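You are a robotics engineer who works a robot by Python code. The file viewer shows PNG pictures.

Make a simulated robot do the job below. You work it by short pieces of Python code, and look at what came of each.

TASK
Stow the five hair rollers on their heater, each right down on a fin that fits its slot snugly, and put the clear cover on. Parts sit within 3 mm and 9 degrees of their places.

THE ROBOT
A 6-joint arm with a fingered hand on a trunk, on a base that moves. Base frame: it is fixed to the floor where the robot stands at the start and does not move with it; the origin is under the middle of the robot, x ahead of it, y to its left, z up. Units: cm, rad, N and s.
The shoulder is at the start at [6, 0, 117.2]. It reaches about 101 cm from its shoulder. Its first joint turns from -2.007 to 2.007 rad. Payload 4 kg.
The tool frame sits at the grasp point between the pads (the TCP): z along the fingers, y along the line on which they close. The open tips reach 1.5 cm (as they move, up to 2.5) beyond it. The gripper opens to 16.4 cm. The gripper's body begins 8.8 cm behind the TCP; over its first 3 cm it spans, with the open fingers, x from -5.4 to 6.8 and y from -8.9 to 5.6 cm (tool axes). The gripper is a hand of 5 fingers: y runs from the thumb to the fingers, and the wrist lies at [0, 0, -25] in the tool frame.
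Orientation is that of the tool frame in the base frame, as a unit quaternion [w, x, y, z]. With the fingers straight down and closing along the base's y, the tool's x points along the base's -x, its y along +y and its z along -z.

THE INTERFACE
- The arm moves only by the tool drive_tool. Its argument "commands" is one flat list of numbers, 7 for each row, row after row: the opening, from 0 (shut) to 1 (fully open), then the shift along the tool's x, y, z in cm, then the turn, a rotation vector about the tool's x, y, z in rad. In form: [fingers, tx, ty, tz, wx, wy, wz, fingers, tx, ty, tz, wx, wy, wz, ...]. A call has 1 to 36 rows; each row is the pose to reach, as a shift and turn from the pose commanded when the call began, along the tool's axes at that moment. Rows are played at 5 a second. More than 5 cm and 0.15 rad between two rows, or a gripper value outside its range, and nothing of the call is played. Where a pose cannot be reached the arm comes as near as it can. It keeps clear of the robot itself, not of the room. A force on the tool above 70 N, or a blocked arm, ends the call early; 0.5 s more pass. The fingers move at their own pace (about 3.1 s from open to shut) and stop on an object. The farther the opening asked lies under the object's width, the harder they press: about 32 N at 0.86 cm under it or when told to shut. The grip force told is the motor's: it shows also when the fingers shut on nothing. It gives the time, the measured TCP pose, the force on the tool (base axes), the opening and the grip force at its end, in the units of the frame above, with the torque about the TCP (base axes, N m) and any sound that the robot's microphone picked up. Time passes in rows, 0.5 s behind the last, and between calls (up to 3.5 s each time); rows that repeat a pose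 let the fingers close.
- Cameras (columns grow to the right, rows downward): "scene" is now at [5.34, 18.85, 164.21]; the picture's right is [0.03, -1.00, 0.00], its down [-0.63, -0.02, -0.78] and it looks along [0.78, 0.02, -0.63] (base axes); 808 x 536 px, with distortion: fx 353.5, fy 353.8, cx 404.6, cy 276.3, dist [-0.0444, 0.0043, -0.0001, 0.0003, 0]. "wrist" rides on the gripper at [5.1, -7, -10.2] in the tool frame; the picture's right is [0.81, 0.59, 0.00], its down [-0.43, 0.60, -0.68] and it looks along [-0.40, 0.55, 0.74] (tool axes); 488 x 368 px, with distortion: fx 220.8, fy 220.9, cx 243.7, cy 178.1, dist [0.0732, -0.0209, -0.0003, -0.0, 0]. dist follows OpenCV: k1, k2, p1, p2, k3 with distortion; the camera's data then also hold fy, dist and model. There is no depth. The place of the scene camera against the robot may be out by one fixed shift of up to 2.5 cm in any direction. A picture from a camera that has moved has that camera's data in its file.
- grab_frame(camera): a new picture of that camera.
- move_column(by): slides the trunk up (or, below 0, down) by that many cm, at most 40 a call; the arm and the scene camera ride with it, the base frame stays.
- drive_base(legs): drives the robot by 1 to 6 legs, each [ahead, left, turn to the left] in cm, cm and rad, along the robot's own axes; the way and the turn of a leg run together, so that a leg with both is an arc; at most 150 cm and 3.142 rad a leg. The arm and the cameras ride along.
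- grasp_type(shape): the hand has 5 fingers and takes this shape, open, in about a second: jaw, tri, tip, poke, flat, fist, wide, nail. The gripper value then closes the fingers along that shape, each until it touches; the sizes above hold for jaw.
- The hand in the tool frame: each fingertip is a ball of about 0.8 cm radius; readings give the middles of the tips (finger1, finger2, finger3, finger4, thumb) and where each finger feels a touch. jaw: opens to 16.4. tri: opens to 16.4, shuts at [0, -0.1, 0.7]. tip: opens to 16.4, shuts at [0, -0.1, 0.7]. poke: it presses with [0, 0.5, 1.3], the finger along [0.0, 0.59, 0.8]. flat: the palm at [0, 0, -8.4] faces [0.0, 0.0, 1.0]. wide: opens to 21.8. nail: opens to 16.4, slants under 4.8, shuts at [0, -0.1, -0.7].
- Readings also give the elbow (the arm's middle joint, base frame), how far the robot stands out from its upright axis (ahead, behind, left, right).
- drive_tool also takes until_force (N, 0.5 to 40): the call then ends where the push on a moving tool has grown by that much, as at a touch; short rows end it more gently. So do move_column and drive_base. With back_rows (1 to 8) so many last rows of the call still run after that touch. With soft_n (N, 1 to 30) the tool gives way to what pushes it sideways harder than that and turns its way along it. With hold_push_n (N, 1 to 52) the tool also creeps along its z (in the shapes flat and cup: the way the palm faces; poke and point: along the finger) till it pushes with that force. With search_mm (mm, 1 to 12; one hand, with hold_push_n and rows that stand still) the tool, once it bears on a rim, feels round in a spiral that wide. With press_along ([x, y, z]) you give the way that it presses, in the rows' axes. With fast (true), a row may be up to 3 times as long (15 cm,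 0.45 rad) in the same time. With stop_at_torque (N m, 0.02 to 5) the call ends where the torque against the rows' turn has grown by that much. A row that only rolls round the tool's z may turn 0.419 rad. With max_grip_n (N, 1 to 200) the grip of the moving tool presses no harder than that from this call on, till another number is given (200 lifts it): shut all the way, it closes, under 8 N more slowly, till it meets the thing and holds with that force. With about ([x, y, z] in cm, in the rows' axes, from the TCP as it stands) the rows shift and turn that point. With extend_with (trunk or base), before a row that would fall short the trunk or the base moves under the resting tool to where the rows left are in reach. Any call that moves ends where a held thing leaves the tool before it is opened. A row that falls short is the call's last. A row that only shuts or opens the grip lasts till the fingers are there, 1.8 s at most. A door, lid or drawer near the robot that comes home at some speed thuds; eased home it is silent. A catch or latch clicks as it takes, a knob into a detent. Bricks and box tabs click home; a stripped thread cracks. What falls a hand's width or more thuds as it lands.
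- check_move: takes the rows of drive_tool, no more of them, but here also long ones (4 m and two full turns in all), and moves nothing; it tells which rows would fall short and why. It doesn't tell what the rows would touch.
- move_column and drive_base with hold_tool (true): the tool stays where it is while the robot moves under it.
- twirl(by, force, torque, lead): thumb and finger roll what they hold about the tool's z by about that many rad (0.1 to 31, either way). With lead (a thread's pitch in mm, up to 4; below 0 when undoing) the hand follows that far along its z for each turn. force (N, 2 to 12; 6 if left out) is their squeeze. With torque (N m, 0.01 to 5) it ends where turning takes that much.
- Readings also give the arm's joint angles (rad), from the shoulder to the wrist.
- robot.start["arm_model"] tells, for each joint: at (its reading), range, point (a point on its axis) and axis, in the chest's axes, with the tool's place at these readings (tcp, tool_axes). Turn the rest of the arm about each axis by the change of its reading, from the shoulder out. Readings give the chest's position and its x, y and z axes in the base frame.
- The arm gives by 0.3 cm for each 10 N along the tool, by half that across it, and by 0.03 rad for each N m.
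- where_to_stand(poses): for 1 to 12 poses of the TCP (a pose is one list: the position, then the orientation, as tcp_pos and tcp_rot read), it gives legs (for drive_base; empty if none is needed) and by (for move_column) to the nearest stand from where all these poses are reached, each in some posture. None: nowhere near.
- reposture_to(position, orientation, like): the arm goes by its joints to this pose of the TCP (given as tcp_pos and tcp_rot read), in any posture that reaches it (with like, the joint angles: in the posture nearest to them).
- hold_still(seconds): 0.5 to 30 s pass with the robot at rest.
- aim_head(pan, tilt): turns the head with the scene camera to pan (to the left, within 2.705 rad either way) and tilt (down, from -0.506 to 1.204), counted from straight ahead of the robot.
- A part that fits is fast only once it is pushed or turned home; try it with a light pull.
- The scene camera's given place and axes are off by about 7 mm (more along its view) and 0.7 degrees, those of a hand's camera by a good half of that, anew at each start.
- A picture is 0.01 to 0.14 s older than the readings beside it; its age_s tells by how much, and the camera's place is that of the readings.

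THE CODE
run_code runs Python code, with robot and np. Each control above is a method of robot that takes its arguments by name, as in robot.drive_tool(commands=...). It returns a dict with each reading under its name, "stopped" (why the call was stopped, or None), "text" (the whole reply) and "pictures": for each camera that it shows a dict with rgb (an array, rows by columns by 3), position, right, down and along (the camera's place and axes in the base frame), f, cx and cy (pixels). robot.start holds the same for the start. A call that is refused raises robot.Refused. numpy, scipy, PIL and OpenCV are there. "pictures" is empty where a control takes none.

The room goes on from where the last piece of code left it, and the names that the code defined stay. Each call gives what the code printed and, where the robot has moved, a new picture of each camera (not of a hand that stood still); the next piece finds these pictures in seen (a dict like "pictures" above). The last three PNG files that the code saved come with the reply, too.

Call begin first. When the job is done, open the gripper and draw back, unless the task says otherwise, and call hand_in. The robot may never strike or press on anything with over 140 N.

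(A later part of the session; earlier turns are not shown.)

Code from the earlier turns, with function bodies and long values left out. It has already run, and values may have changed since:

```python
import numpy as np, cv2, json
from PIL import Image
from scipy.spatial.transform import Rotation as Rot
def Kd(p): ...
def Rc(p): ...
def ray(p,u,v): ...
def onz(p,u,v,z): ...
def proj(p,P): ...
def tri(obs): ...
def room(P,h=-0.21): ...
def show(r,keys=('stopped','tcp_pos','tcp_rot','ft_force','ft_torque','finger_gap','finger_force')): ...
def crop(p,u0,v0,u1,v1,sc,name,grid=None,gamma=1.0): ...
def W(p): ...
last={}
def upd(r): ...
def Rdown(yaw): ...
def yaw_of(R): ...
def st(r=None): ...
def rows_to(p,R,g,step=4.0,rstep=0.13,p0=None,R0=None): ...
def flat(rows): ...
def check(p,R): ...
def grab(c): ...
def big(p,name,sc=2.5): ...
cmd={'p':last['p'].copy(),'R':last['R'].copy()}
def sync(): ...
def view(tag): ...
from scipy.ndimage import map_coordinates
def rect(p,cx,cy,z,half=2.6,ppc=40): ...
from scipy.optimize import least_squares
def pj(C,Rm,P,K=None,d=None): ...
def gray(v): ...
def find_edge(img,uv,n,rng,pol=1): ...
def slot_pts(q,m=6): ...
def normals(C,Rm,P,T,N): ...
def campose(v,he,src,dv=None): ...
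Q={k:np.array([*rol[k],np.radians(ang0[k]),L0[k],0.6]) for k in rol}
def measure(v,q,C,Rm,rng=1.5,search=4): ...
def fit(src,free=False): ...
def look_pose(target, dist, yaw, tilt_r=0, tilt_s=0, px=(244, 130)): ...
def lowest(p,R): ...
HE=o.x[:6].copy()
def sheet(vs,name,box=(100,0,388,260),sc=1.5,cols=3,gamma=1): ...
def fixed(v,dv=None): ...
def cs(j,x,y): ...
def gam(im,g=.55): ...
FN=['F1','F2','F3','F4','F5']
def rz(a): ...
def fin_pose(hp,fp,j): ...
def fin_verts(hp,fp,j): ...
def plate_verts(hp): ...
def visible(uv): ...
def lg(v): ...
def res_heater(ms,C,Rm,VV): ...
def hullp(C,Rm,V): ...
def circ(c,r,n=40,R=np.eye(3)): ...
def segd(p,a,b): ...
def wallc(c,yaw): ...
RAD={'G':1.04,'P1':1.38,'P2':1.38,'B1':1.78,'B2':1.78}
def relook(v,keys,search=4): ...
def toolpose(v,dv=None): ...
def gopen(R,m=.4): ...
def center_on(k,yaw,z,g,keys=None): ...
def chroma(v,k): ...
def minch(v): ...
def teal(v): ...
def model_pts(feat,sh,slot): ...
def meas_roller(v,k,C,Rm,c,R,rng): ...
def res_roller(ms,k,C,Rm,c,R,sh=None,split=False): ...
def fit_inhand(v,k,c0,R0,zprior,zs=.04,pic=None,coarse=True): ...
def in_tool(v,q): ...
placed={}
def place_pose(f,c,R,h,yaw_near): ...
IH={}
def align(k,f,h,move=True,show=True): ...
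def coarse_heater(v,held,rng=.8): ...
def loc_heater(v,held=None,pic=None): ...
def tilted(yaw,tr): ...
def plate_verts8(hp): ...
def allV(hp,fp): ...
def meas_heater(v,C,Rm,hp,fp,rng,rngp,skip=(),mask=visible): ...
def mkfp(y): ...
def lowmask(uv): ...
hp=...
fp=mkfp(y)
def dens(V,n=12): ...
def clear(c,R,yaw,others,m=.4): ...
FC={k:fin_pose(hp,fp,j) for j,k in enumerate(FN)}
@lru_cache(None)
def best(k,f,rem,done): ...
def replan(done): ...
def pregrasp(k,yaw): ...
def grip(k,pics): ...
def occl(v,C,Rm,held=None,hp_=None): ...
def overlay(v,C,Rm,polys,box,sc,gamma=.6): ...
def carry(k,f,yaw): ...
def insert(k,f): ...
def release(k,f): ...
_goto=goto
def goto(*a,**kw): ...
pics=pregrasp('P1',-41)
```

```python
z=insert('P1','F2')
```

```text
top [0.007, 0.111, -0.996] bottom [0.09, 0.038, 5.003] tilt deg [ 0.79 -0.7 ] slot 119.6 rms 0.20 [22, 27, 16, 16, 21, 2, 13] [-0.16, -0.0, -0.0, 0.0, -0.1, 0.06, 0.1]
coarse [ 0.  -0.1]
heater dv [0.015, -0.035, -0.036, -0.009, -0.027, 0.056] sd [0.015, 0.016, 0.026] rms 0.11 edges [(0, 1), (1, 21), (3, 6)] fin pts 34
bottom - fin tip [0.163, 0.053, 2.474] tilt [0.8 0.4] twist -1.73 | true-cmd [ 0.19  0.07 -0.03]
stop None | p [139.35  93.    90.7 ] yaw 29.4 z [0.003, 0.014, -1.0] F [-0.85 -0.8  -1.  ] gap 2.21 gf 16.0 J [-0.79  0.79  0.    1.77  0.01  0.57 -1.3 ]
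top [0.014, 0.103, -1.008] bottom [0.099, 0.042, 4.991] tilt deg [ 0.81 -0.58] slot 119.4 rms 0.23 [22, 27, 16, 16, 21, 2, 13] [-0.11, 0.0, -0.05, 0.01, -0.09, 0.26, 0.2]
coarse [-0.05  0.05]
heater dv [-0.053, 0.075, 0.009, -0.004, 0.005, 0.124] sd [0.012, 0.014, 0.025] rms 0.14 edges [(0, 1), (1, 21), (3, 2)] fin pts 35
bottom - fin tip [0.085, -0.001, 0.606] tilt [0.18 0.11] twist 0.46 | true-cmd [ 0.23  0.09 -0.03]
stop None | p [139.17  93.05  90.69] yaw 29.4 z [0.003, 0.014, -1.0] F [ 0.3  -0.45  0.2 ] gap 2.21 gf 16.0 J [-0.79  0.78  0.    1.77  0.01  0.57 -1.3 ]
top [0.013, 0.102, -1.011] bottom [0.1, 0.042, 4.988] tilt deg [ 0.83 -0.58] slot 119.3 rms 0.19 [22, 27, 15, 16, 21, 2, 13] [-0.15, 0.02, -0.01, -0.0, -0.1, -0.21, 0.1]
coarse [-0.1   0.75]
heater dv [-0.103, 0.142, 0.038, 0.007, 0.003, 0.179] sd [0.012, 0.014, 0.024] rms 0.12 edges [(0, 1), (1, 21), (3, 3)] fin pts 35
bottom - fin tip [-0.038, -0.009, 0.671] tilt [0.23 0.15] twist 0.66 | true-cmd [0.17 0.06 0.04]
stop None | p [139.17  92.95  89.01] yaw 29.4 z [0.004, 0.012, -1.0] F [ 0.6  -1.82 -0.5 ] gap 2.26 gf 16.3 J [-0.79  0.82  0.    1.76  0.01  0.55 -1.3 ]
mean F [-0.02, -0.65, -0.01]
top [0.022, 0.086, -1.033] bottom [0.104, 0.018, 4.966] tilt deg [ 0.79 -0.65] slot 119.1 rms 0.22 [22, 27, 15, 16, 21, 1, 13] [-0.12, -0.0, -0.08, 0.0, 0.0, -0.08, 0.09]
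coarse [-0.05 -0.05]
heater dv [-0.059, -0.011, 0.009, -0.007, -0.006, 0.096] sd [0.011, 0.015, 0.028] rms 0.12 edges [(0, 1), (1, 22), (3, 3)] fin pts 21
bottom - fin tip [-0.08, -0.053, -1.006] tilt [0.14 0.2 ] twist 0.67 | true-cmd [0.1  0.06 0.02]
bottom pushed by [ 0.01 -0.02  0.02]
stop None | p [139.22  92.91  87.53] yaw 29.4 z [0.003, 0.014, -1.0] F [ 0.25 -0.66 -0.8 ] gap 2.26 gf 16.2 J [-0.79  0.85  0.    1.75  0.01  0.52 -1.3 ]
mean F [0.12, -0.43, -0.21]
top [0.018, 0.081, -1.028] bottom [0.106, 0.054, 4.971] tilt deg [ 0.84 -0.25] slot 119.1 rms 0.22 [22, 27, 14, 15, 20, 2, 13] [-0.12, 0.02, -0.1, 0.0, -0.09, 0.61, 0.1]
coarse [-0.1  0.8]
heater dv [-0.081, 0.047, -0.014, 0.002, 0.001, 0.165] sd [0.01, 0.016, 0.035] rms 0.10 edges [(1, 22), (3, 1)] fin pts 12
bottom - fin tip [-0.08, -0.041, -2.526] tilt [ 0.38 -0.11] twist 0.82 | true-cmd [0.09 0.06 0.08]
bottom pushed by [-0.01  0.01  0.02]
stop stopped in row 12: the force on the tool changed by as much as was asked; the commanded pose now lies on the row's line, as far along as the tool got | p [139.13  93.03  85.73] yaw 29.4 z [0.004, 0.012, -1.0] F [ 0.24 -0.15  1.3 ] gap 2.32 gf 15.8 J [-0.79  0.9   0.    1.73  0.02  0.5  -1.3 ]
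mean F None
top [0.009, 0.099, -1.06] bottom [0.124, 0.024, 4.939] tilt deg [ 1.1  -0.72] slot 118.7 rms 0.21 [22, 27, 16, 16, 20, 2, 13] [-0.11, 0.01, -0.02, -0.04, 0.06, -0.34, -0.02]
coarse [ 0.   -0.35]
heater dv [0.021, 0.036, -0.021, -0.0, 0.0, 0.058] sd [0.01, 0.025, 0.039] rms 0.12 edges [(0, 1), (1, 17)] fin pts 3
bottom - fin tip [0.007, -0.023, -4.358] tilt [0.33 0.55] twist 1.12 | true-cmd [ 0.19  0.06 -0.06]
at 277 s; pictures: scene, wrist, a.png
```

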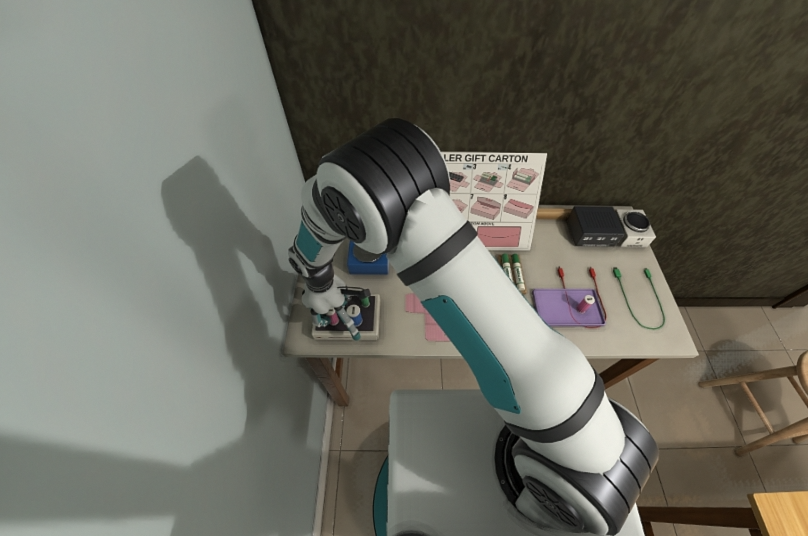

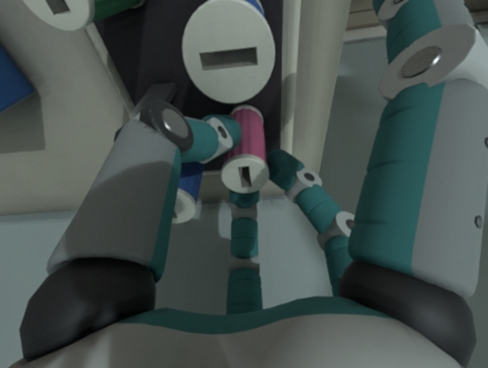

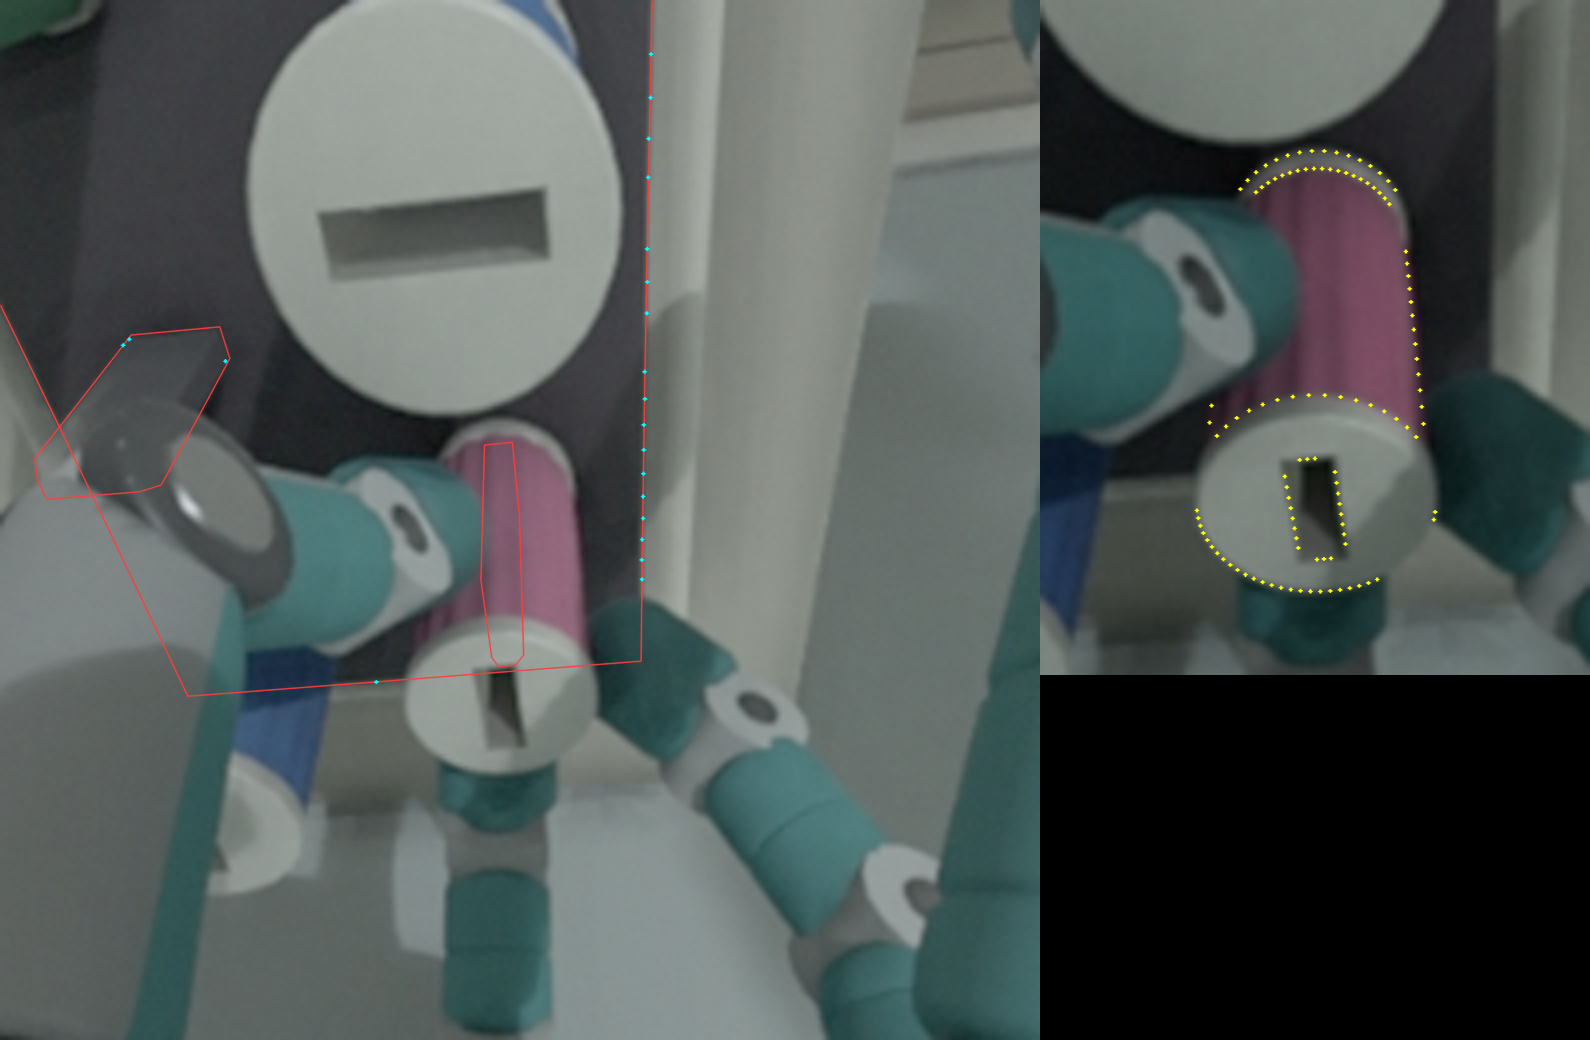

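```python
release('P1','F2')
goto([144,40,97],Rdown(7),quiet=True)
pics=pregrasp('P2',7); Image.fromarray(pics[0]).save('a.png')
```

```text
press [-0.83, -2.16, 7.52] [139.13  93.05  85.68]
top [0.015, 0.092, -1.104] bottom [0.119, 0.004, 4.894] tilt deg [ 0.99 -0.85] slot 119.1 rms 0.23 [22, 27, 16, 16, 20, 2, 13] [-0.15, 0.1, 0.01, -0.09, 0.05, -0.4, -0.21]
top z 86.93077233032878
stop None | p [139.1   93.03  85.72] yaw 29.4 z [0.003, 0.014, -1.0] F [0.06 0.22 0.4 ] gap 3.76 gf 0.0 J [-0.79  0.9   0.    1.73  0.02  0.5  -1.31]
stop None | p [139.14  93.1   88.74] yaw 29.4 z [0.003, 0.014, -1.0] F [ 0.07  0.63 -1.2 ] gap 3.76 gf 0.0 J [-0.8   0.83  0.    1.76  0.02  0.54 -1.3 ]
stop None | p [139.27  93.07  95.72] yaw 29.4 z [0.005, 0.015, -1.0] F [ 0.57 -0.29  0.3 ] gap 3.73 gf 0.0 J [-0.79  0.68  0.    1.8   0.01  0.65 -1.3 ]
stop None | p [144.97  22.4   84.61] yaw 7.1 z [0.003, 0.007, -1.0] F [-0.66 -0.25  0.7 ] gap 3.73 gf 0.1 J [ 0.64  0.93  0.    1.7   0.01  0.51 -2.34]
P2 d [0.06 0.1 ] da -0.1 rms 0.07 18
stop None | p [144.8   22.42  81.76] yaw 7.1 z [0.003, 0.007, -1.0] F [ 0.68  0.66 -0.5 ] gap 3.73 gf 0.1 J [ 0.64  1.    0.    1.67  0.01  0.47 -2.34]
top [-0.001, 0.04, -0.819] bottom [0.018, -0.019, 5.181] tilt deg [ 0.19 -0.56] slot 86.0 rms 0.25 [22, 31, 16, 7, 19, 6, 13] [-0.3, 0.01, 0.0, 0.5, -0.06, 0.13, -0.02]
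stop None | p [144.86  22.4   81.72] yaw 7.1 z [0.003, 0.007, -1.0] F [ 0.05 -0.71 -0.3 ] gap 3.73 gf 0.1 J [ 0.64  1.    0.    1.67  0.01  0.47 -2.34]
at 297 s; pictures: scene, wrist, b.png, a.png
```

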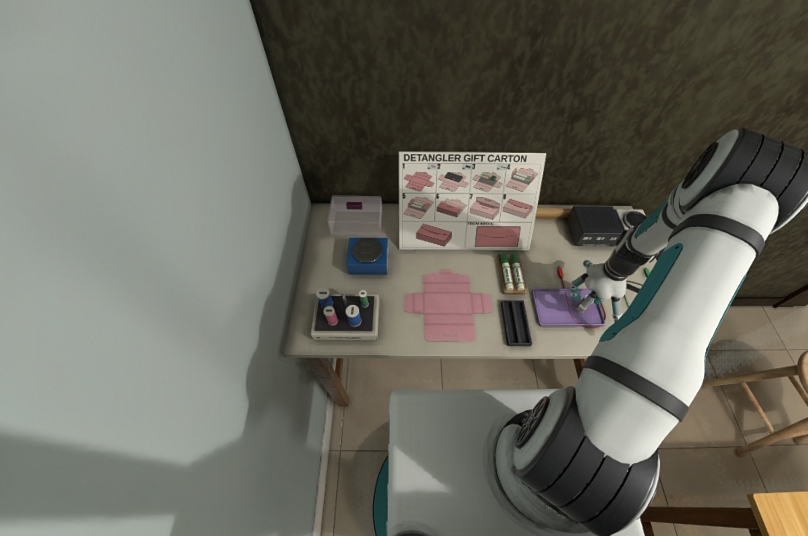

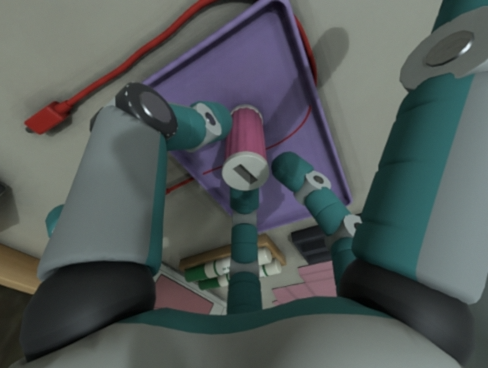

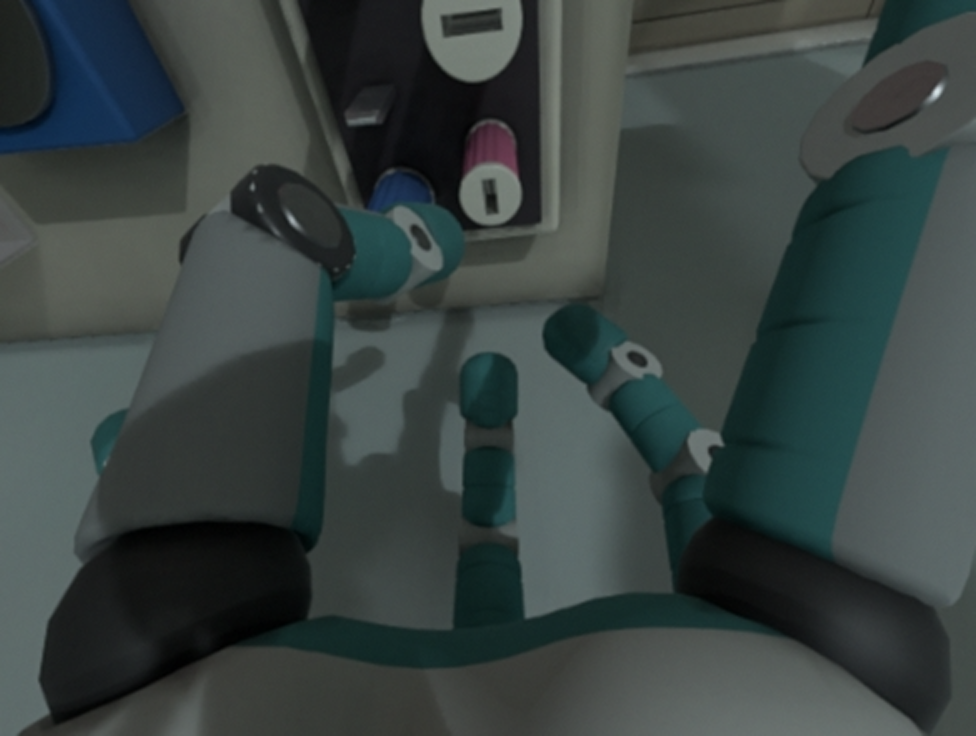

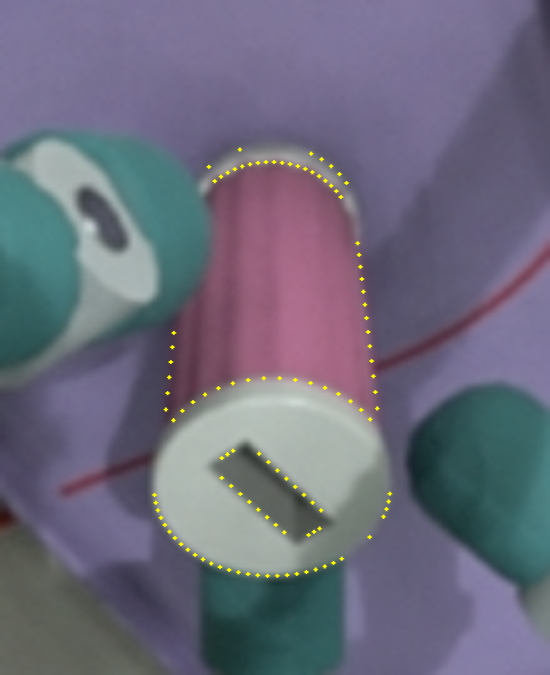

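```python
grip('P2',pics); Image.fromarray(np.hstack(pics)).save('b.png')
assert 2.0<last['r']['finger_gap']<3.0
carry('P2','F4',-94)
align('P2','F4',.4,move=False)
print(clear(FC['F4'][0],RAD['P2'],yaw_of(last['R']),[(FC[f][0],RAD[k]) for f,k in placed.items()]))
```

```text
stop None | p [144.86  22.4   81.7 ] yaw 7.1 z [0.003, 0.007, -1.0] F [-0.66  0.68  0.  ] gap 2.45 gf 15.9 J [ 0.64  1.    0.    1.67  0.01  0.47 -2.34]
[[8.9, -2.88, 0.49], [1.07, 1.33, 0.54], [-1.08, 1.63, 0.58], [-9.01, -2.86, 0.51], [-0.03, -1.88, 0.55]] [None, [0.79, 1.04, 0.65], [-0.81, 1.06, 0.62], None, [-0.03, -1.47, 0.57]]
top [-0.125, 0.014, -0.892] bottom [-0.026, -0.107, 5.106] tilt deg [ 0.95 -1.16] slot 84.6 rms 0.25 [22, 31, 16, 9, 21, 2, 13] [-0.22, 0.01, -0.01, 0.17, -0.02, 0.27, 0.05]
stop None | p [144.8   22.79  96.02] yaw 7.1 z [0.003, 0.007, -1.0] F [-0.63  0.07  0.  ] gap 2.44 gf 16.1 J [ 0.64  0.68  0.    1.79  0.01  0.67 -2.33]
top [-0.122, -0.013, -0.9] bottom [-0.042, -0.104, 5.098] tilt deg [ 0.77 -0.87] slot 84.7 rms 0.27 [22, 28, 15, 16, 21, 2, 13] [-0.31, 0.04, -0.1, 0.15, -0.21, 0.4, 0.39]
[144.47  90.17  92.69] -95.60276395595325
stop None | p [144.56  90.33  92.39] yaw -95.7 z [0.017, -0.017, -1.0] F [ 0.   0.  -0.5] gap 2.42 gf 15.9 J [-0.7   0.79  0.    1.69 -0.04  0.66  0.83]
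top [-0.207, -0.069, -0.919] bottom [-0.029, -0.087, 5.078] tilt deg [ 1.7  -0.17] slot 86.5 rms 0.30 [22, 22, 12, 14, 20, 3, 13] [-0.1, -0.0, -0.05, 0.09, -0.41, 0.2, 0.39]
coarse [ 0.   -0.35]
heater dv [-0.031, -0.43, 0.061, 0.007, 0.0, -0.006] sd [0.015, 0.025, 0.04] rms 0.18 edges [(0, 1), (1, 11), (3, 4)] fin pts 10
bottom - fin tip [0.326, -0.351, 2.25] tilt [-0.82 -0.83] twist -1.79 | true-cmd [ 0.28 -0.4  -0.19]
0.834581761881223
at 311 s; pictures: scene, wrist, b.png, a.png
```

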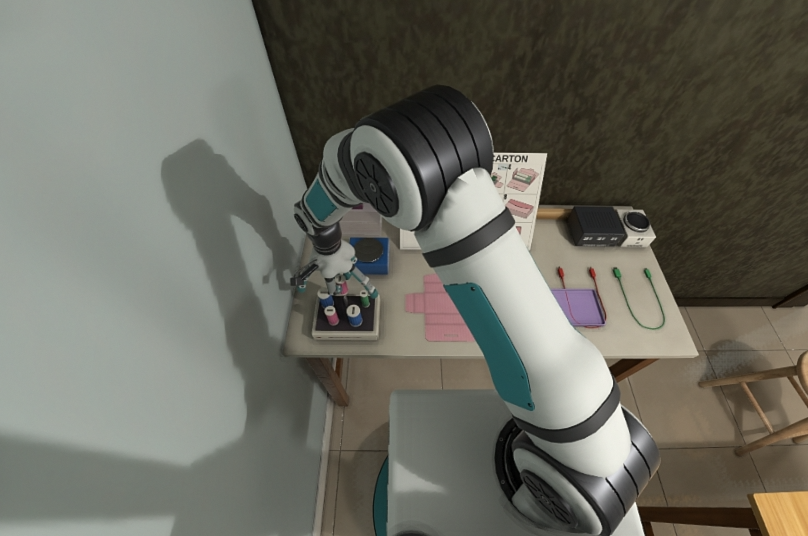

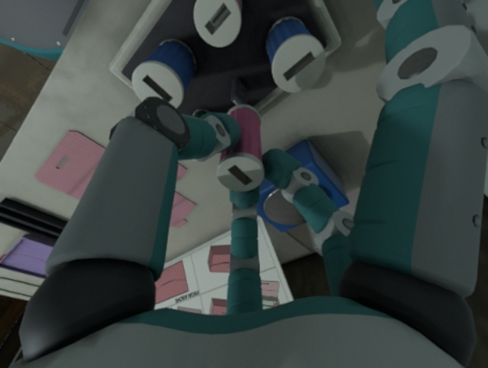

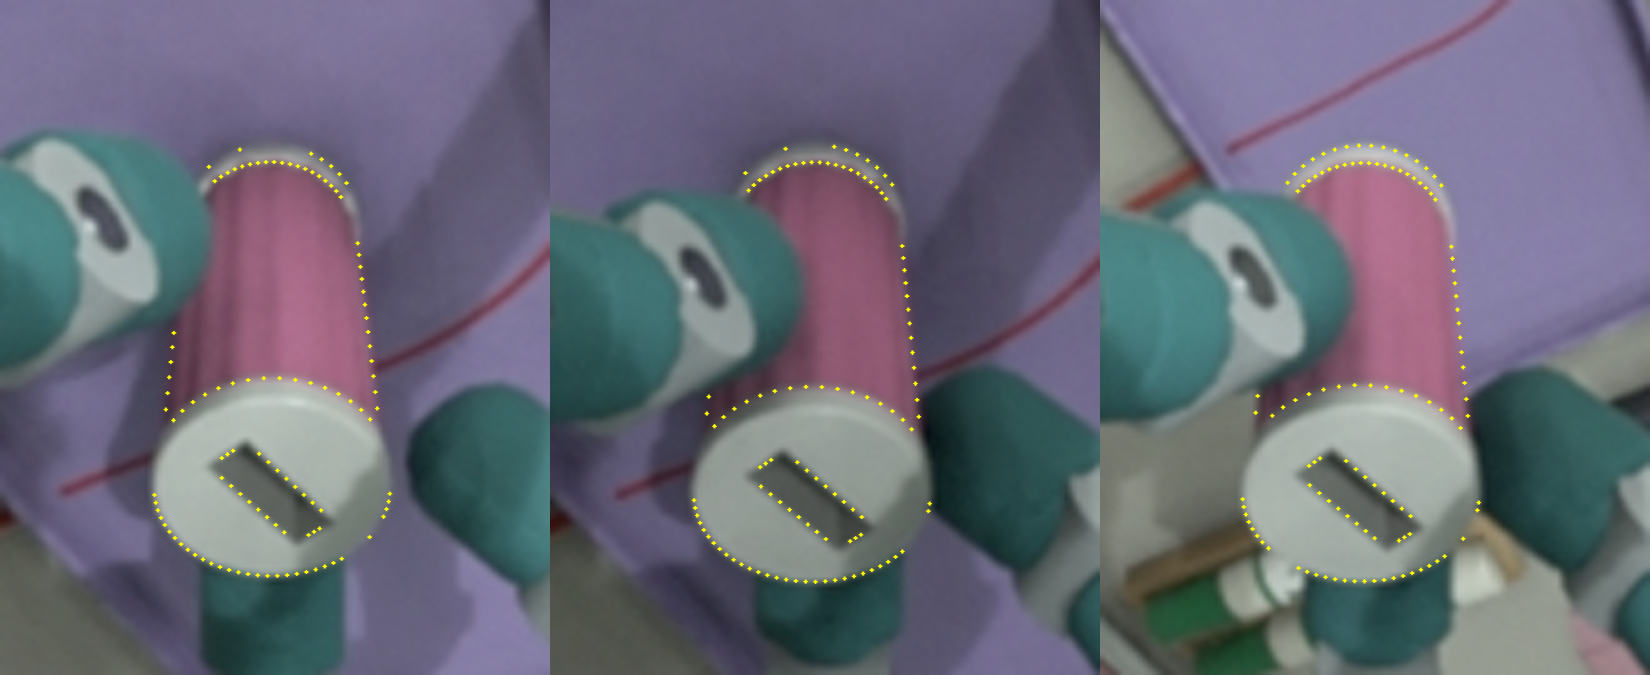

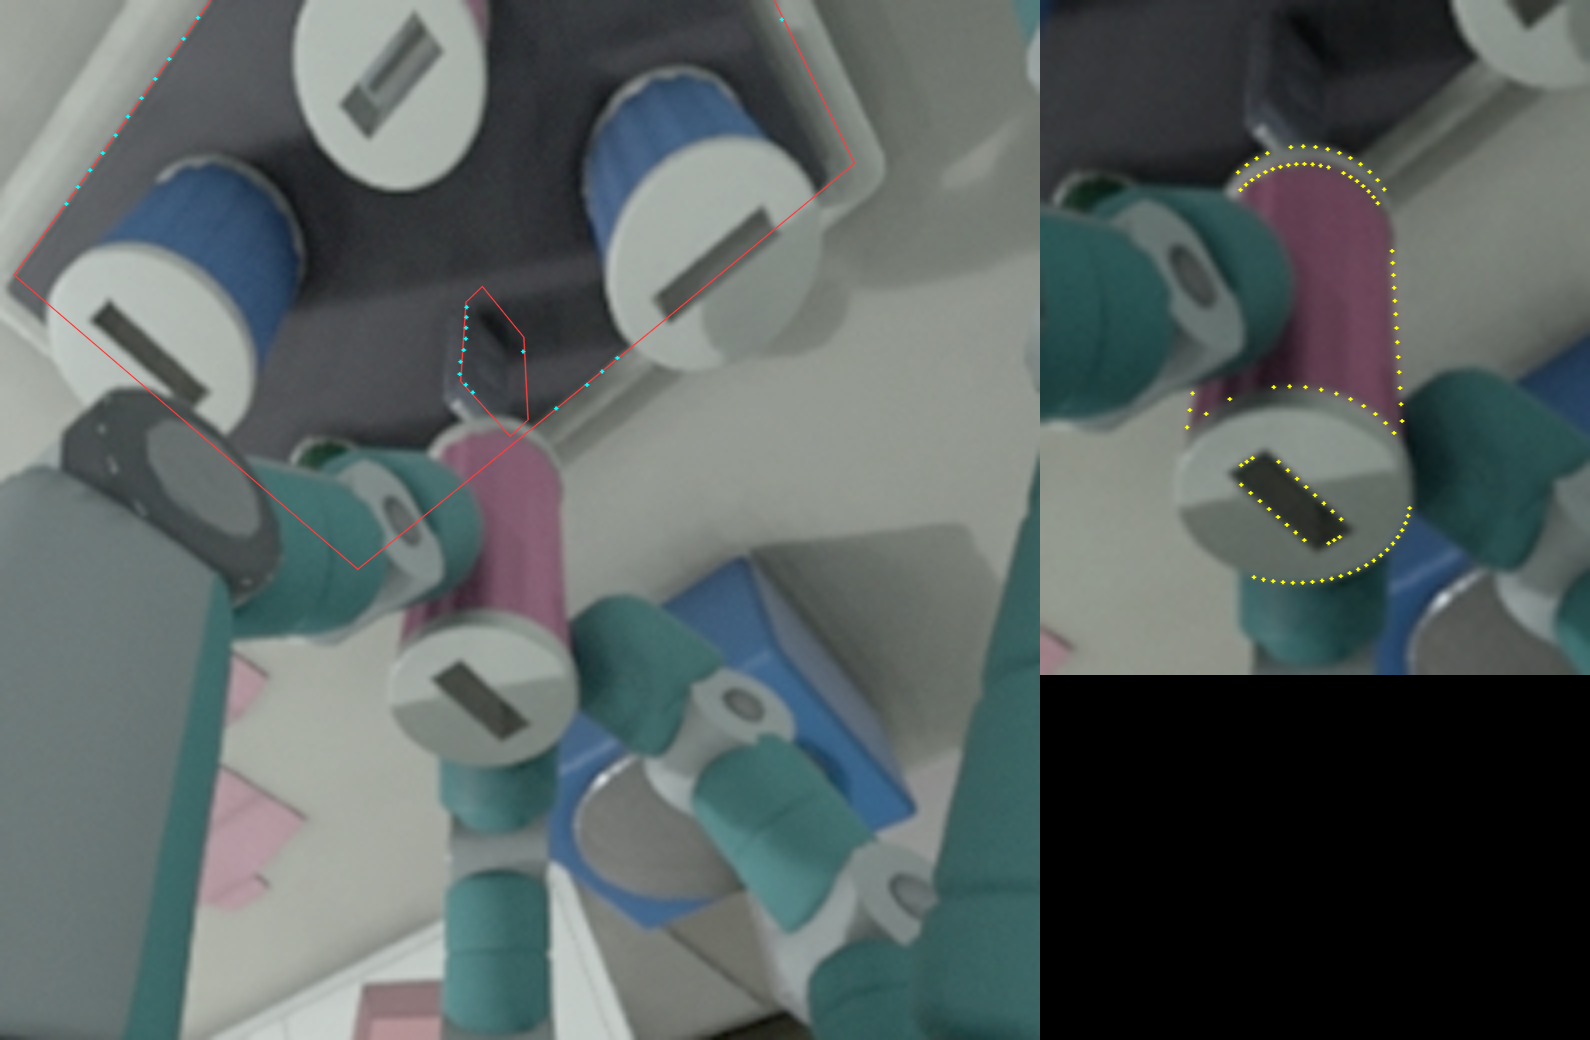

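```python
ZT=86.78
def slot_marks():
    P=[];T=[];N=[]
    for f,kk in placed.items():
        fc,fa=fin_pose(hp,fp,FN.index(f)); a,b,c_=slot_pts([fc[0],fc[1],ZT,fa,*Q[kk][4:6]]); P.append(a);T.append(b);N.append(c_)
    return np.vstack(P),np.vstack(T),np.vstack(N)
def handfree(v,held):
    pl=dict(placed); placed.clear(); f=occl(v,None,None,held); placed.update(pl); return f
def front(C,Rm,P):
    c=(P-C)@Rm; return (c[:,2]>0)&(np.hypot(c[:,0],c[:,1])/np.maximum(c[:,2],1e-3)<1.4)
def coarse_heater(v,held,rng=.5):
    C,Rm=campose(v,HE,'cam'); V=plate_verts(hp); cen=V.mean(0); P=[];N=[]
    for i in range(4):
        t=np.linspace(.03,.97,40); a,b=V[i],V[(i+1)%4]; P.append(a+t[:,None]*(b-a)); n=(a+b)/2-cen; N.append(np.tile(n/np.linalg.norm(n),(40,1)))
    P=np.vstack(P);N=np.vstack(N); mk=occl(v,C,Rm,held); ok=mk(pj(C,Rm,P+N*.4))&mk(pj(C,Rm,P-N*.4)); P,N=P[ok],N[ok]
    Ps,_,Ns=slot_marks(); ok=handfree(v,held)(pj(C,Rm,Ps))&front(C,Rm,Ps); P=np.vstack([P,Ps[ok]]); N=np.vstack([N,Ns[ok]*.7])
    L=np.log(gray(v)+5); b_=(-1e9,)
    for dx in np.arange(-rng,rng+.01,.04):
        for dy in np.arange(-rng,rng+.01,.04):
            A=pj(C+[dx,dy,0],Rm,P+N*.12);B=pj(C+[dx,dy,0],Rm,P-N*.12)
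            sc=(map_coordinates(L,[A[:,1],A[:,0]],order=1,mode='nearest')-map_coordinates(L,[B[:,1],B[:,0]],order=1,mode='nearest')).sum()
            if sc>b_[0]: b_=(sc,dx,dy)
    return np.array([b_[1],b_[2],0,0,0,0.])
def loc_heater(v,held=None,pic=None):
    dv=coarse_heater(v,held); print('coarse',dv[:2]); sk=[FN.index(f) for f in placed]
    Ps,Ts,Ns=slot_marks(); hf=handfree(v,held)
    for rg,rp in [(0,1.5),(1.3,1.2),(1,1)]:
        C,Rm=campose(v,HE,'cam',dv); mk=occl(v,C,Rm,held)
        ms=meas_heater(v,C,Rm,hp,fp,max(rg,.5),rp,skip=range(5) if rg==0 else sk,mask=mk); VV=allV(hp,fp)
        wts=np.concatenate([np.full(len(m[3]),1. if m[0]<0 else .6) for m in ms]+[np.zeros(0)])
        uv,n=normals(C,Rm,Ps,Ts,Ns); e,g,ok=find_edge(gray(v),uv,n,2); ok&=hf(uv)&(g>6)&front(C,Rm,Ps)
        def res(d):
            cam=campose(v,HE,'cam',d)
            return np.r_[res_heater(ms,*cam,VV)*wts,((pj(*cam,Ps[ok])-e[ok])*n[ok]).sum(1)*.3,d/[.3,.3,.06,.001,.001,.004]*.3]
        o=least_squares(res,dv,loss='soft_l1',f_scale=.3,x_scale=[.1,.1,.1,.002,.002,.002]); dv=o.x
    cov=np.linalg.inv(o.jac.T@o.jac)*.3**2
    print('heater dv',np.round(dv*[1,1,1,57.3,57.3,57.3],3).tolist(),'sd',np.round(np.sqrt(np.diag(cov))[:3],3).tolist(),'rms %.2f'%np.std(o.fun),'edges',[(m[1],len(m[3])) for m in ms if m[0]<0],'fin pts',sum(len(m[3]) for m in ms if m[0]>=0),'slot pts',ok.sum())
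    if pic is not None:
        C,Rm=campose(v,HE,'cam',dv); box=(120,0,380,260); sc=4
        im=overlay(v,C,Rm,[hullp(C,Rm,V) for j,V in enumerate(VV[:5]) if j not in sk]+[VV[5]],box,sc)
        for u in [u for m in ms for u in m[4]]+list(pj(C,Rm,Ps[ok])): cv2.circle(im,tuple(np.round(((u-box[:2]+.5)*sc-.5)*16).astype(int).tolist()),24,(0,255,255),-1,cv2.LINE_AA,4)
        pic.append(im)
    return dv
align('P2','F4',.4,move=False)
```

```text
top [-0.205, -0.073, -0.922] bottom [-0.033, -0.089, 5.076] tilt deg [ 1.65 -0.15] slot 86.7 rms 0.32 [22, 22, 12, 15, 20, 2, 13] [-0.1, 0.0, -0.09, 0.04, -0.52, 0.28, 0.36]
coarse [-0.02  0.02]
heater dv [-0.032, 0.093, 0.132, 0.01, 0.003, 0.22] sd [0.012, 0.021, 0.038] rms 0.17 edges [(1, 11), (3, 3)] fin pts 7 slot pts 45
bottom - fin tip [0.323, 0.167, 2.324] tilt [-0.83 -0.78] twist -1.75 | true-cmd [ 0.28  0.12 -0.12]
at 311 s; pictures: a.png
```

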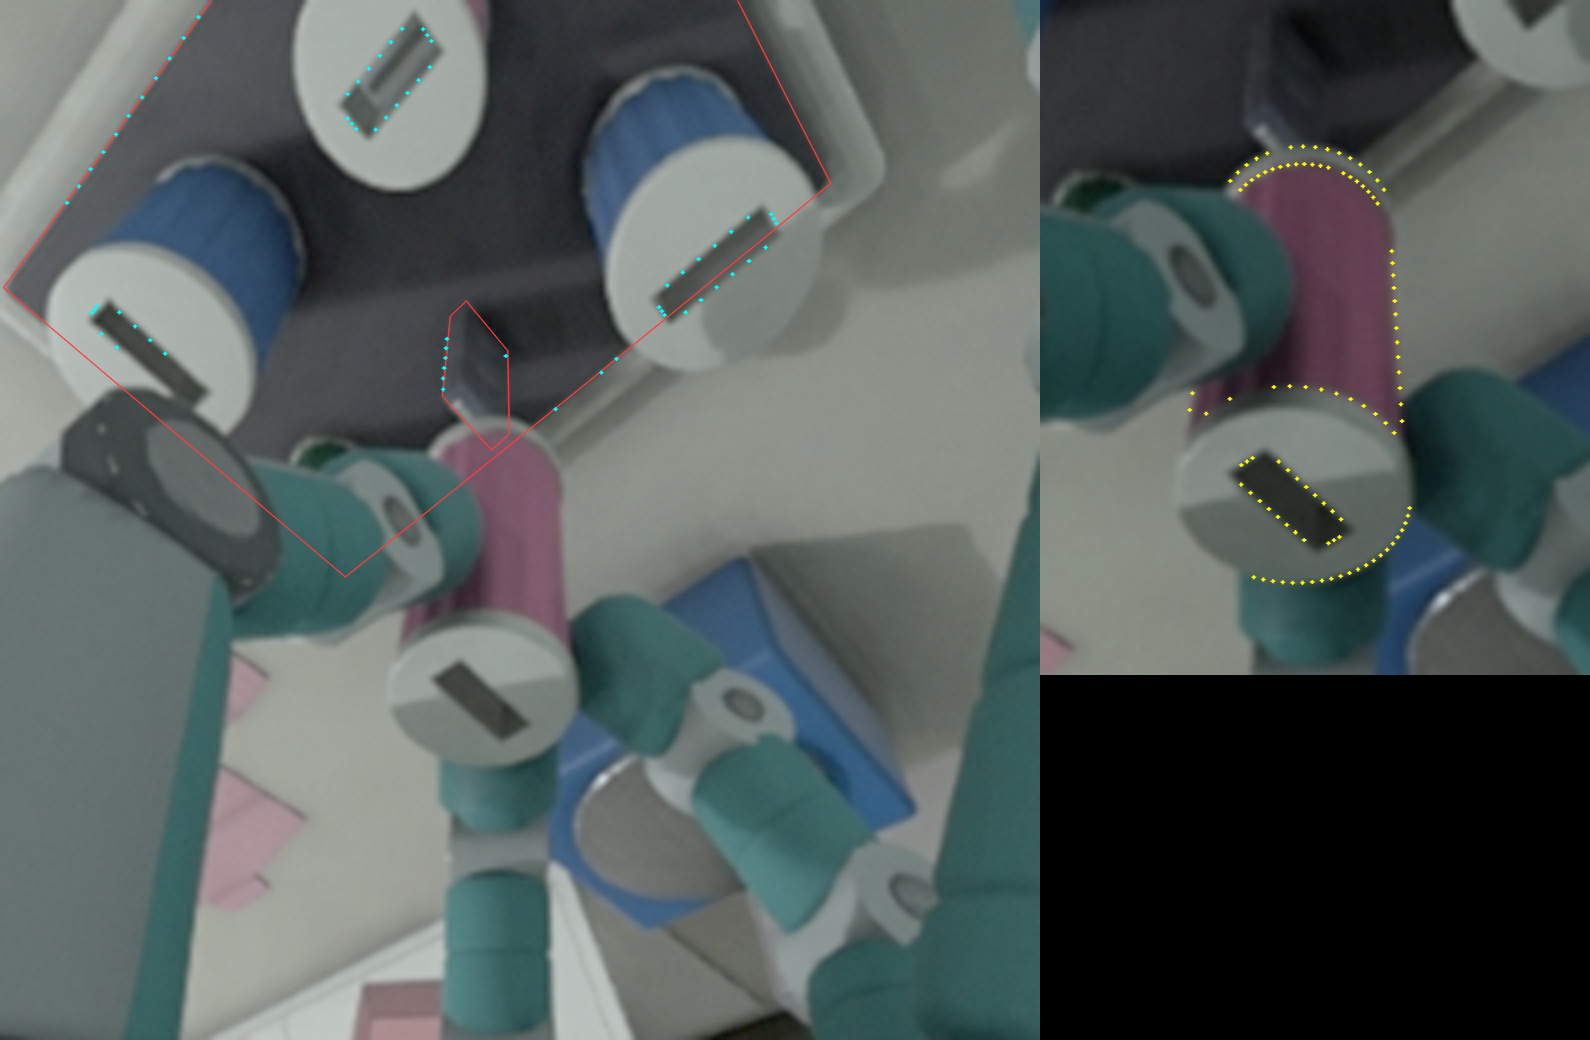

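```python
z=insert('P2','F4')
```

```text
top [-0.203, -0.077, -0.927] bottom [-0.023, -0.087, 5.07] tilt deg [ 1.72 -0.1 ] slot 86.6 rms 0.33 [22, 22, 13, 15, 21, 2, 12] [-0.16, 0.0, -0.1, -0.02, -0.43, 0.14, 0.5]
coarse [-0.02  0.02]
heater dv [-0.034, 0.086, 0.136, 0.004, -0.004, 0.206] sd [0.012, 0.02, 0.036] rms 0.16 edges [(1, 11), (3, 3)] fin pts 7 slot pts 45
bottom - fin tip [0.324, 0.171, 2.334] tilt [-0.89 -0.85] twist -1.65 | true-cmd [ 0.28  0.12 -0.12]
stop None | p [144.49  90.07  90.63] yaw -93.9 z [-0.002, -0.027, -1.0] F [-0.23  1.08 -0.8 ] gap 2.42 gf 15.3 J [-0.7   0.83  0.    1.67 -0.03  0.66  0.79]
top [-0.208, -0.072, -0.924] bottom [-0.023, -0.083, 5.073] tilt deg [ 1.77 -0.1 ] slot 86.6 rms 0.29 [22, 25, 13, 16, 21, 2, 13] [-0.15, 0.0, -0.12, 0.05, -0.3, 0.15, 0.49]
coarse [0.02 0.1 ]
heater dv [0.017, 0.127, 0.023, 0.009, -0.004, 0.17] sd [0.01, 0.02, 0.03] rms 0.14 edges [(1, 11), (3, 4)] fin pts 3 slot pts 39
bottom - fin tip [0.012, -0.024, 0.629] tilt [ 0.07 -0.24] twist 0.04 | true-cmd [ 0.23  0.09 -0.02]
stop None | p [144.59  90.1   89.15] yaw -93.9 z [-0.002, -0.027, -1.0] F [ 0.36 -0.23  0.  ] gap 2.42 gf 15.9 J [-0.7   0.87  0.    1.66 -0.03  0.63  0.79]
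mean F [-0.52, 0.89, -0.3]
top [-0.208, -0.084, -0.922] bottom [0.058, -0.087, 5.072] tilt deg [ 2.54 -0.03] slot 86.3 rms 0.30 [22, 24, 11, 16, 22, 2, 13] [-0.13, -0.01, -0.11, -0.01, -0.03, 0.16, 0.38]
coarse [ 0.1  -0.02]
heater dv [0.073, 0.011, 0.048, 0.006, 0.003, 0.202] sd [0.009, 0.022, 0.038] rms 0.16 edges [(1, 10), (3, 1)] fin pts 0 slot pts 36
bottom - fin tip [-0.016, 0.026, -1.018] tilt [ 0.01 -1.04] twist 0.36 | true-cmd [ 0.14  0.06 -0.03]
bottom pushed by [ 0.    0.08 -0.  ]
stop None | p [144.46  90.24  89.11] yaw -93.9 z [-0.002, -0.027, -1.0] F [-0.73  0.56  0.1 ] gap 2.42 gf 16.1 J [-0.7   0.87  0.    1.66 -0.03  0.64  0.8 ]
stop None | p [144.36  90.3   87.39] yaw -93.9 z [-0.002, -0.027, -1.0] F [1.02 0.01 0.1 ] gap 2.45 gf 16.1 J [-0.7   0.9   0.    1.65 -0.03  0.61  0.8 ]
mean F [0.53, 0.15, -0.49]
top [-0.184, -0.09, -0.914] bottom [-0.032, -0.039, 5.084] tilt deg [1.46 0.49] slot 86.2 rms 0.25 [22, 22, 13, 16, 21, 2, 13] [-0.11, -0.01, -0.1, 0.05, -0.0, -0.06, 0.41]
coarse [ 0.06 -0.02]
heater dv [0.03, 0.033, 0.12, -0.006, 0.015, 0.222] sd [0.008, 0.019, 0.021] rms 0.16 edges [(1, 9), (3, 3)] fin pts 0 slot pts 54
bottom - fin tip [-0.079, 0.02, -2.612] tilt [-0.54  0.09] twist 0.55 | true-cmd [0.01 0.03 0.03]
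bottom pushed by [ 0.04 -0.01 -0.01]
stop stopped in row 12: the force on the tool changed by as much as was asked; the commanded pose now lies on the row's line, as far along as the tool got | p [144.4   90.21  85.71] yaw -93.9 z [-0.002, -0.027, -1.0] F [-0.28  0.35  2.  ] gap 2.46 gf 15.9 J [-0.7   0.94  0.    1.63 -0.03  0.59  0.8 ]
mean F None
top [-0.232, -0.044, -0.96] bottom [-0.055, -0.051, 5.038] tilt deg [ 1.69 -0.06] slot 86.6 rms 0.29 [22, 20, 11, 7, 19, 2, 12] [-0.11, 0.05, -0.1, 0.25, -0.06, -0.41, 0.07]
coarse [0.14 0.06]
heater dv [0.091, 0.065, 0.064, 0.005, -0.031, 0.256] sd [0.007, 0.021, 0.018] rms 0.17 edges [(1, 6), (3, 4)] fin pts 0 slot pts 48
bottom - fin tip [0.019, -0.049, -4.333] tilt [ 0.14 -0.11] twist 0.05 | true-cmd [ 0.13 -0.01  0.08]
at 322 s; pictures: scene, wrist, a.png
```

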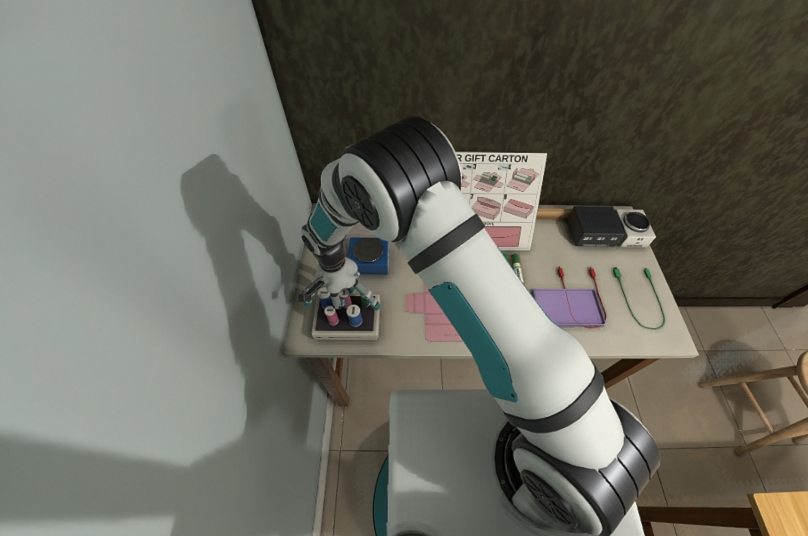

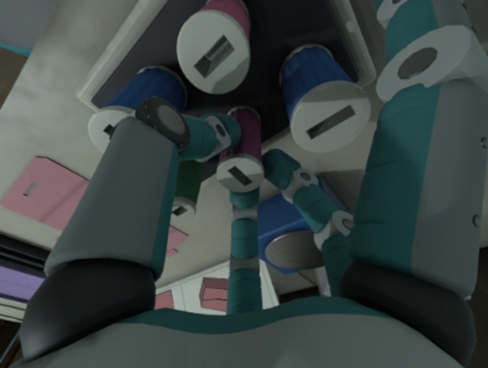

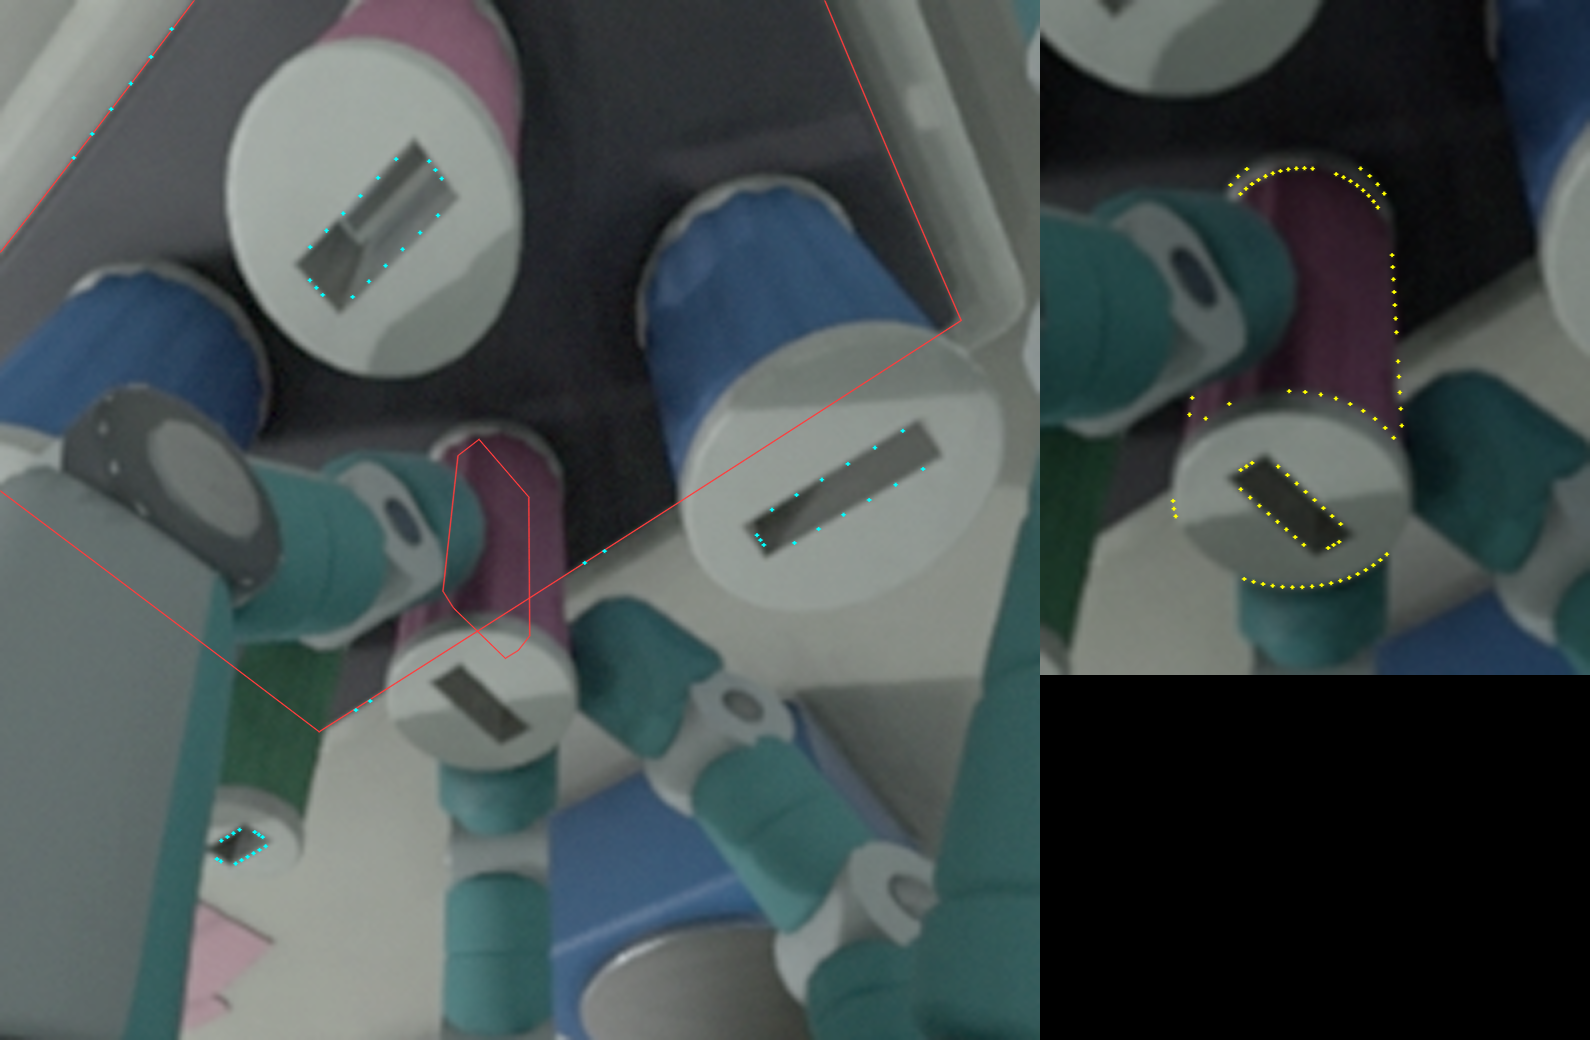

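```python
release('P2','F4')
goto([142,88,96],Rdown(-90),g=1.0,hold=6)
cv_=[]
for yaw in (-130,-80,-30,20,70):
    p,R=look_pose([141.8,90,86],21,yaw,px=(244,125)); assert lowest(p,R)>89 and p[1]<92.5,(p,)
    goto(p,R,hold=3,quiet=True); cv_.append(view('chk'))
dvs_=[loc_heater(v) for v in cv_]
for f,k in placed.items():
    fc,fa=fin_pose(hp,fp,FN.index(f)); q=np.array([fc[0],fc[1],ZT,fa,*Q[k][4:6]]); ob=[]
    for v,d in zip(cv_,dvs_):
        cam=campose(v,HE,'cam',d); m=measure(v,q,*cam,search=2)
        if m is not None and visible(pj(*cam,q[:3]))[0]: ob.append((cam,*m))
    o=least_squares(lambda x:np.concatenate([((pj(*cam,slot_pts([*x,*q[4:]])[0])-e)*n).sum(1)[ok] for cam,e,n,ok in ob]),q[:4],loss='soft_l1',f_scale=.3)
    print(f,k,len(ob),'dxy',o.x[:2]-q[:2],'top z %.2f'%o.x[2],'twist %.1f'%np.degrees(o.x[3]-fa),'rms %.2f'%np.std(o.fun))
sheet(cv_,'a.png',box=(130,10,358,230),sc=2,gamma=0.7)
```

```text
press [1.31, 0.91, 7.29] [144.38  90.19  85.66]
top [-0.215, -0.039, -1.018] bottom [-0.043, -0.051, 4.979] tilt deg [ 1.64 -0.12] slot 86.6 rms 0.23 [22, 19, 13, 8, 16, 2, 12] [-0.18, 0.1, -0.0, 0.1, 0.01, -0.37, 0.03]
top z 86.7176307348475
stop None | p [144.34  90.12  85.67] yaw -93.9 z [-0.001, -0.028, -1.0] F [ 0.2  -0.47  0.8 ] gap 3.6 gf 0.0 J [-0.7   0.94  0.    1.63 -0.04  0.59  0.8 ]
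stop None | p [144.42  90.22  88.78] yaw -93.9 z [-0.001, -0.028, -1.0] F [ 0.27 -0.76 -0.5 ] gap 3.6 gf 0.0 J [-0.7   0.87  0.    1.66 -0.03  0.63  0.8 ]
stop None | p [144.38  90.13  95.6 ] yaw -93.9 z [-0.001, -0.028, -1.0] F [ 0.3   0.99 -0.1 ] gap 3.6 gf 0.0 J [-0.7   0.73  0.    1.7  -0.03  0.73  0.79]
stop None | p [142.05  87.86  96.  ] yaw -90.2 z [0.001, -0.006, -1.0] F [ 0.41 -0.94 -0.5 ] gap 13.58 gf 0.0 J [-0.69  0.65  0.    1.84 -0.01  0.66  0.7 ]
coarse [0.02 0.06]
heater dv [0.027, 0.111, 0.062, -0.006, -0.008, 0.109] sd [0.014, 0.026, 0.035] rms 0.13 edges [(1, 16), (3, 5)] fin pts 0 slot pts 72
coarse [0.14 0.02]
heater dv [0.123, 0.027, 0.016, -0.006, -0.01, 0.015] sd [0.015, 0.021, 0.031] rms 0.12 edges [(0, 1), (5, 28), (2, 3), (3, 3)] fin pts 0 slot pts 54
coarse [0.02 0.02]
heater dv [-0.016, 0.007, 0.061, 0.071, -0.016, 0.076] sd [0.014, 0.024, 0.019] rms 0.11 edges [(0, 14), (5, 28), (2, 24), (3, 2)] fin pts 0 slot pts 36
coarse [-0.14 -0.06]
heater dv [-0.135, -0.057, 0.019, 0.063, 0.0, 0.029] sd [0.014, 0.02, 0.022] rms 0.14 edges [(0, 4), (1, 23), (6, 14), (3, 6)] fin pts 0 slot pts 67
coarse [-0.02 -0.06]
heater dv [0.017, -0.072, 0.091, 0.055, 0.028, 0.012] sd [0.026, 0.022, 0.052] rms 0.14 edges [(1, 9), (6, 22)] fin pts 0 slot pts 54
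F5 B1 5 dxy [ 0.01 -0.06] top z 86.73 twist -0.4 rms 0.16
F1 B2 5 dxy [0.05 0.04] top z 86.73 twist -0.5 rms 0.16
F3 G 5 dxy [-0.04  0.04] top z 86.75 twist -0.2 rms 0.16
F2 P1 5 dxy [0.02 0.04] top z 86.73 twist 0.6 rms 0.18
F4 P2 5 dxy [ 0.01 -0.06] top z 86.73 twist 0.2 rms 0.14
at 340 s; pictures: scene, wrist, b.png, a.png
```

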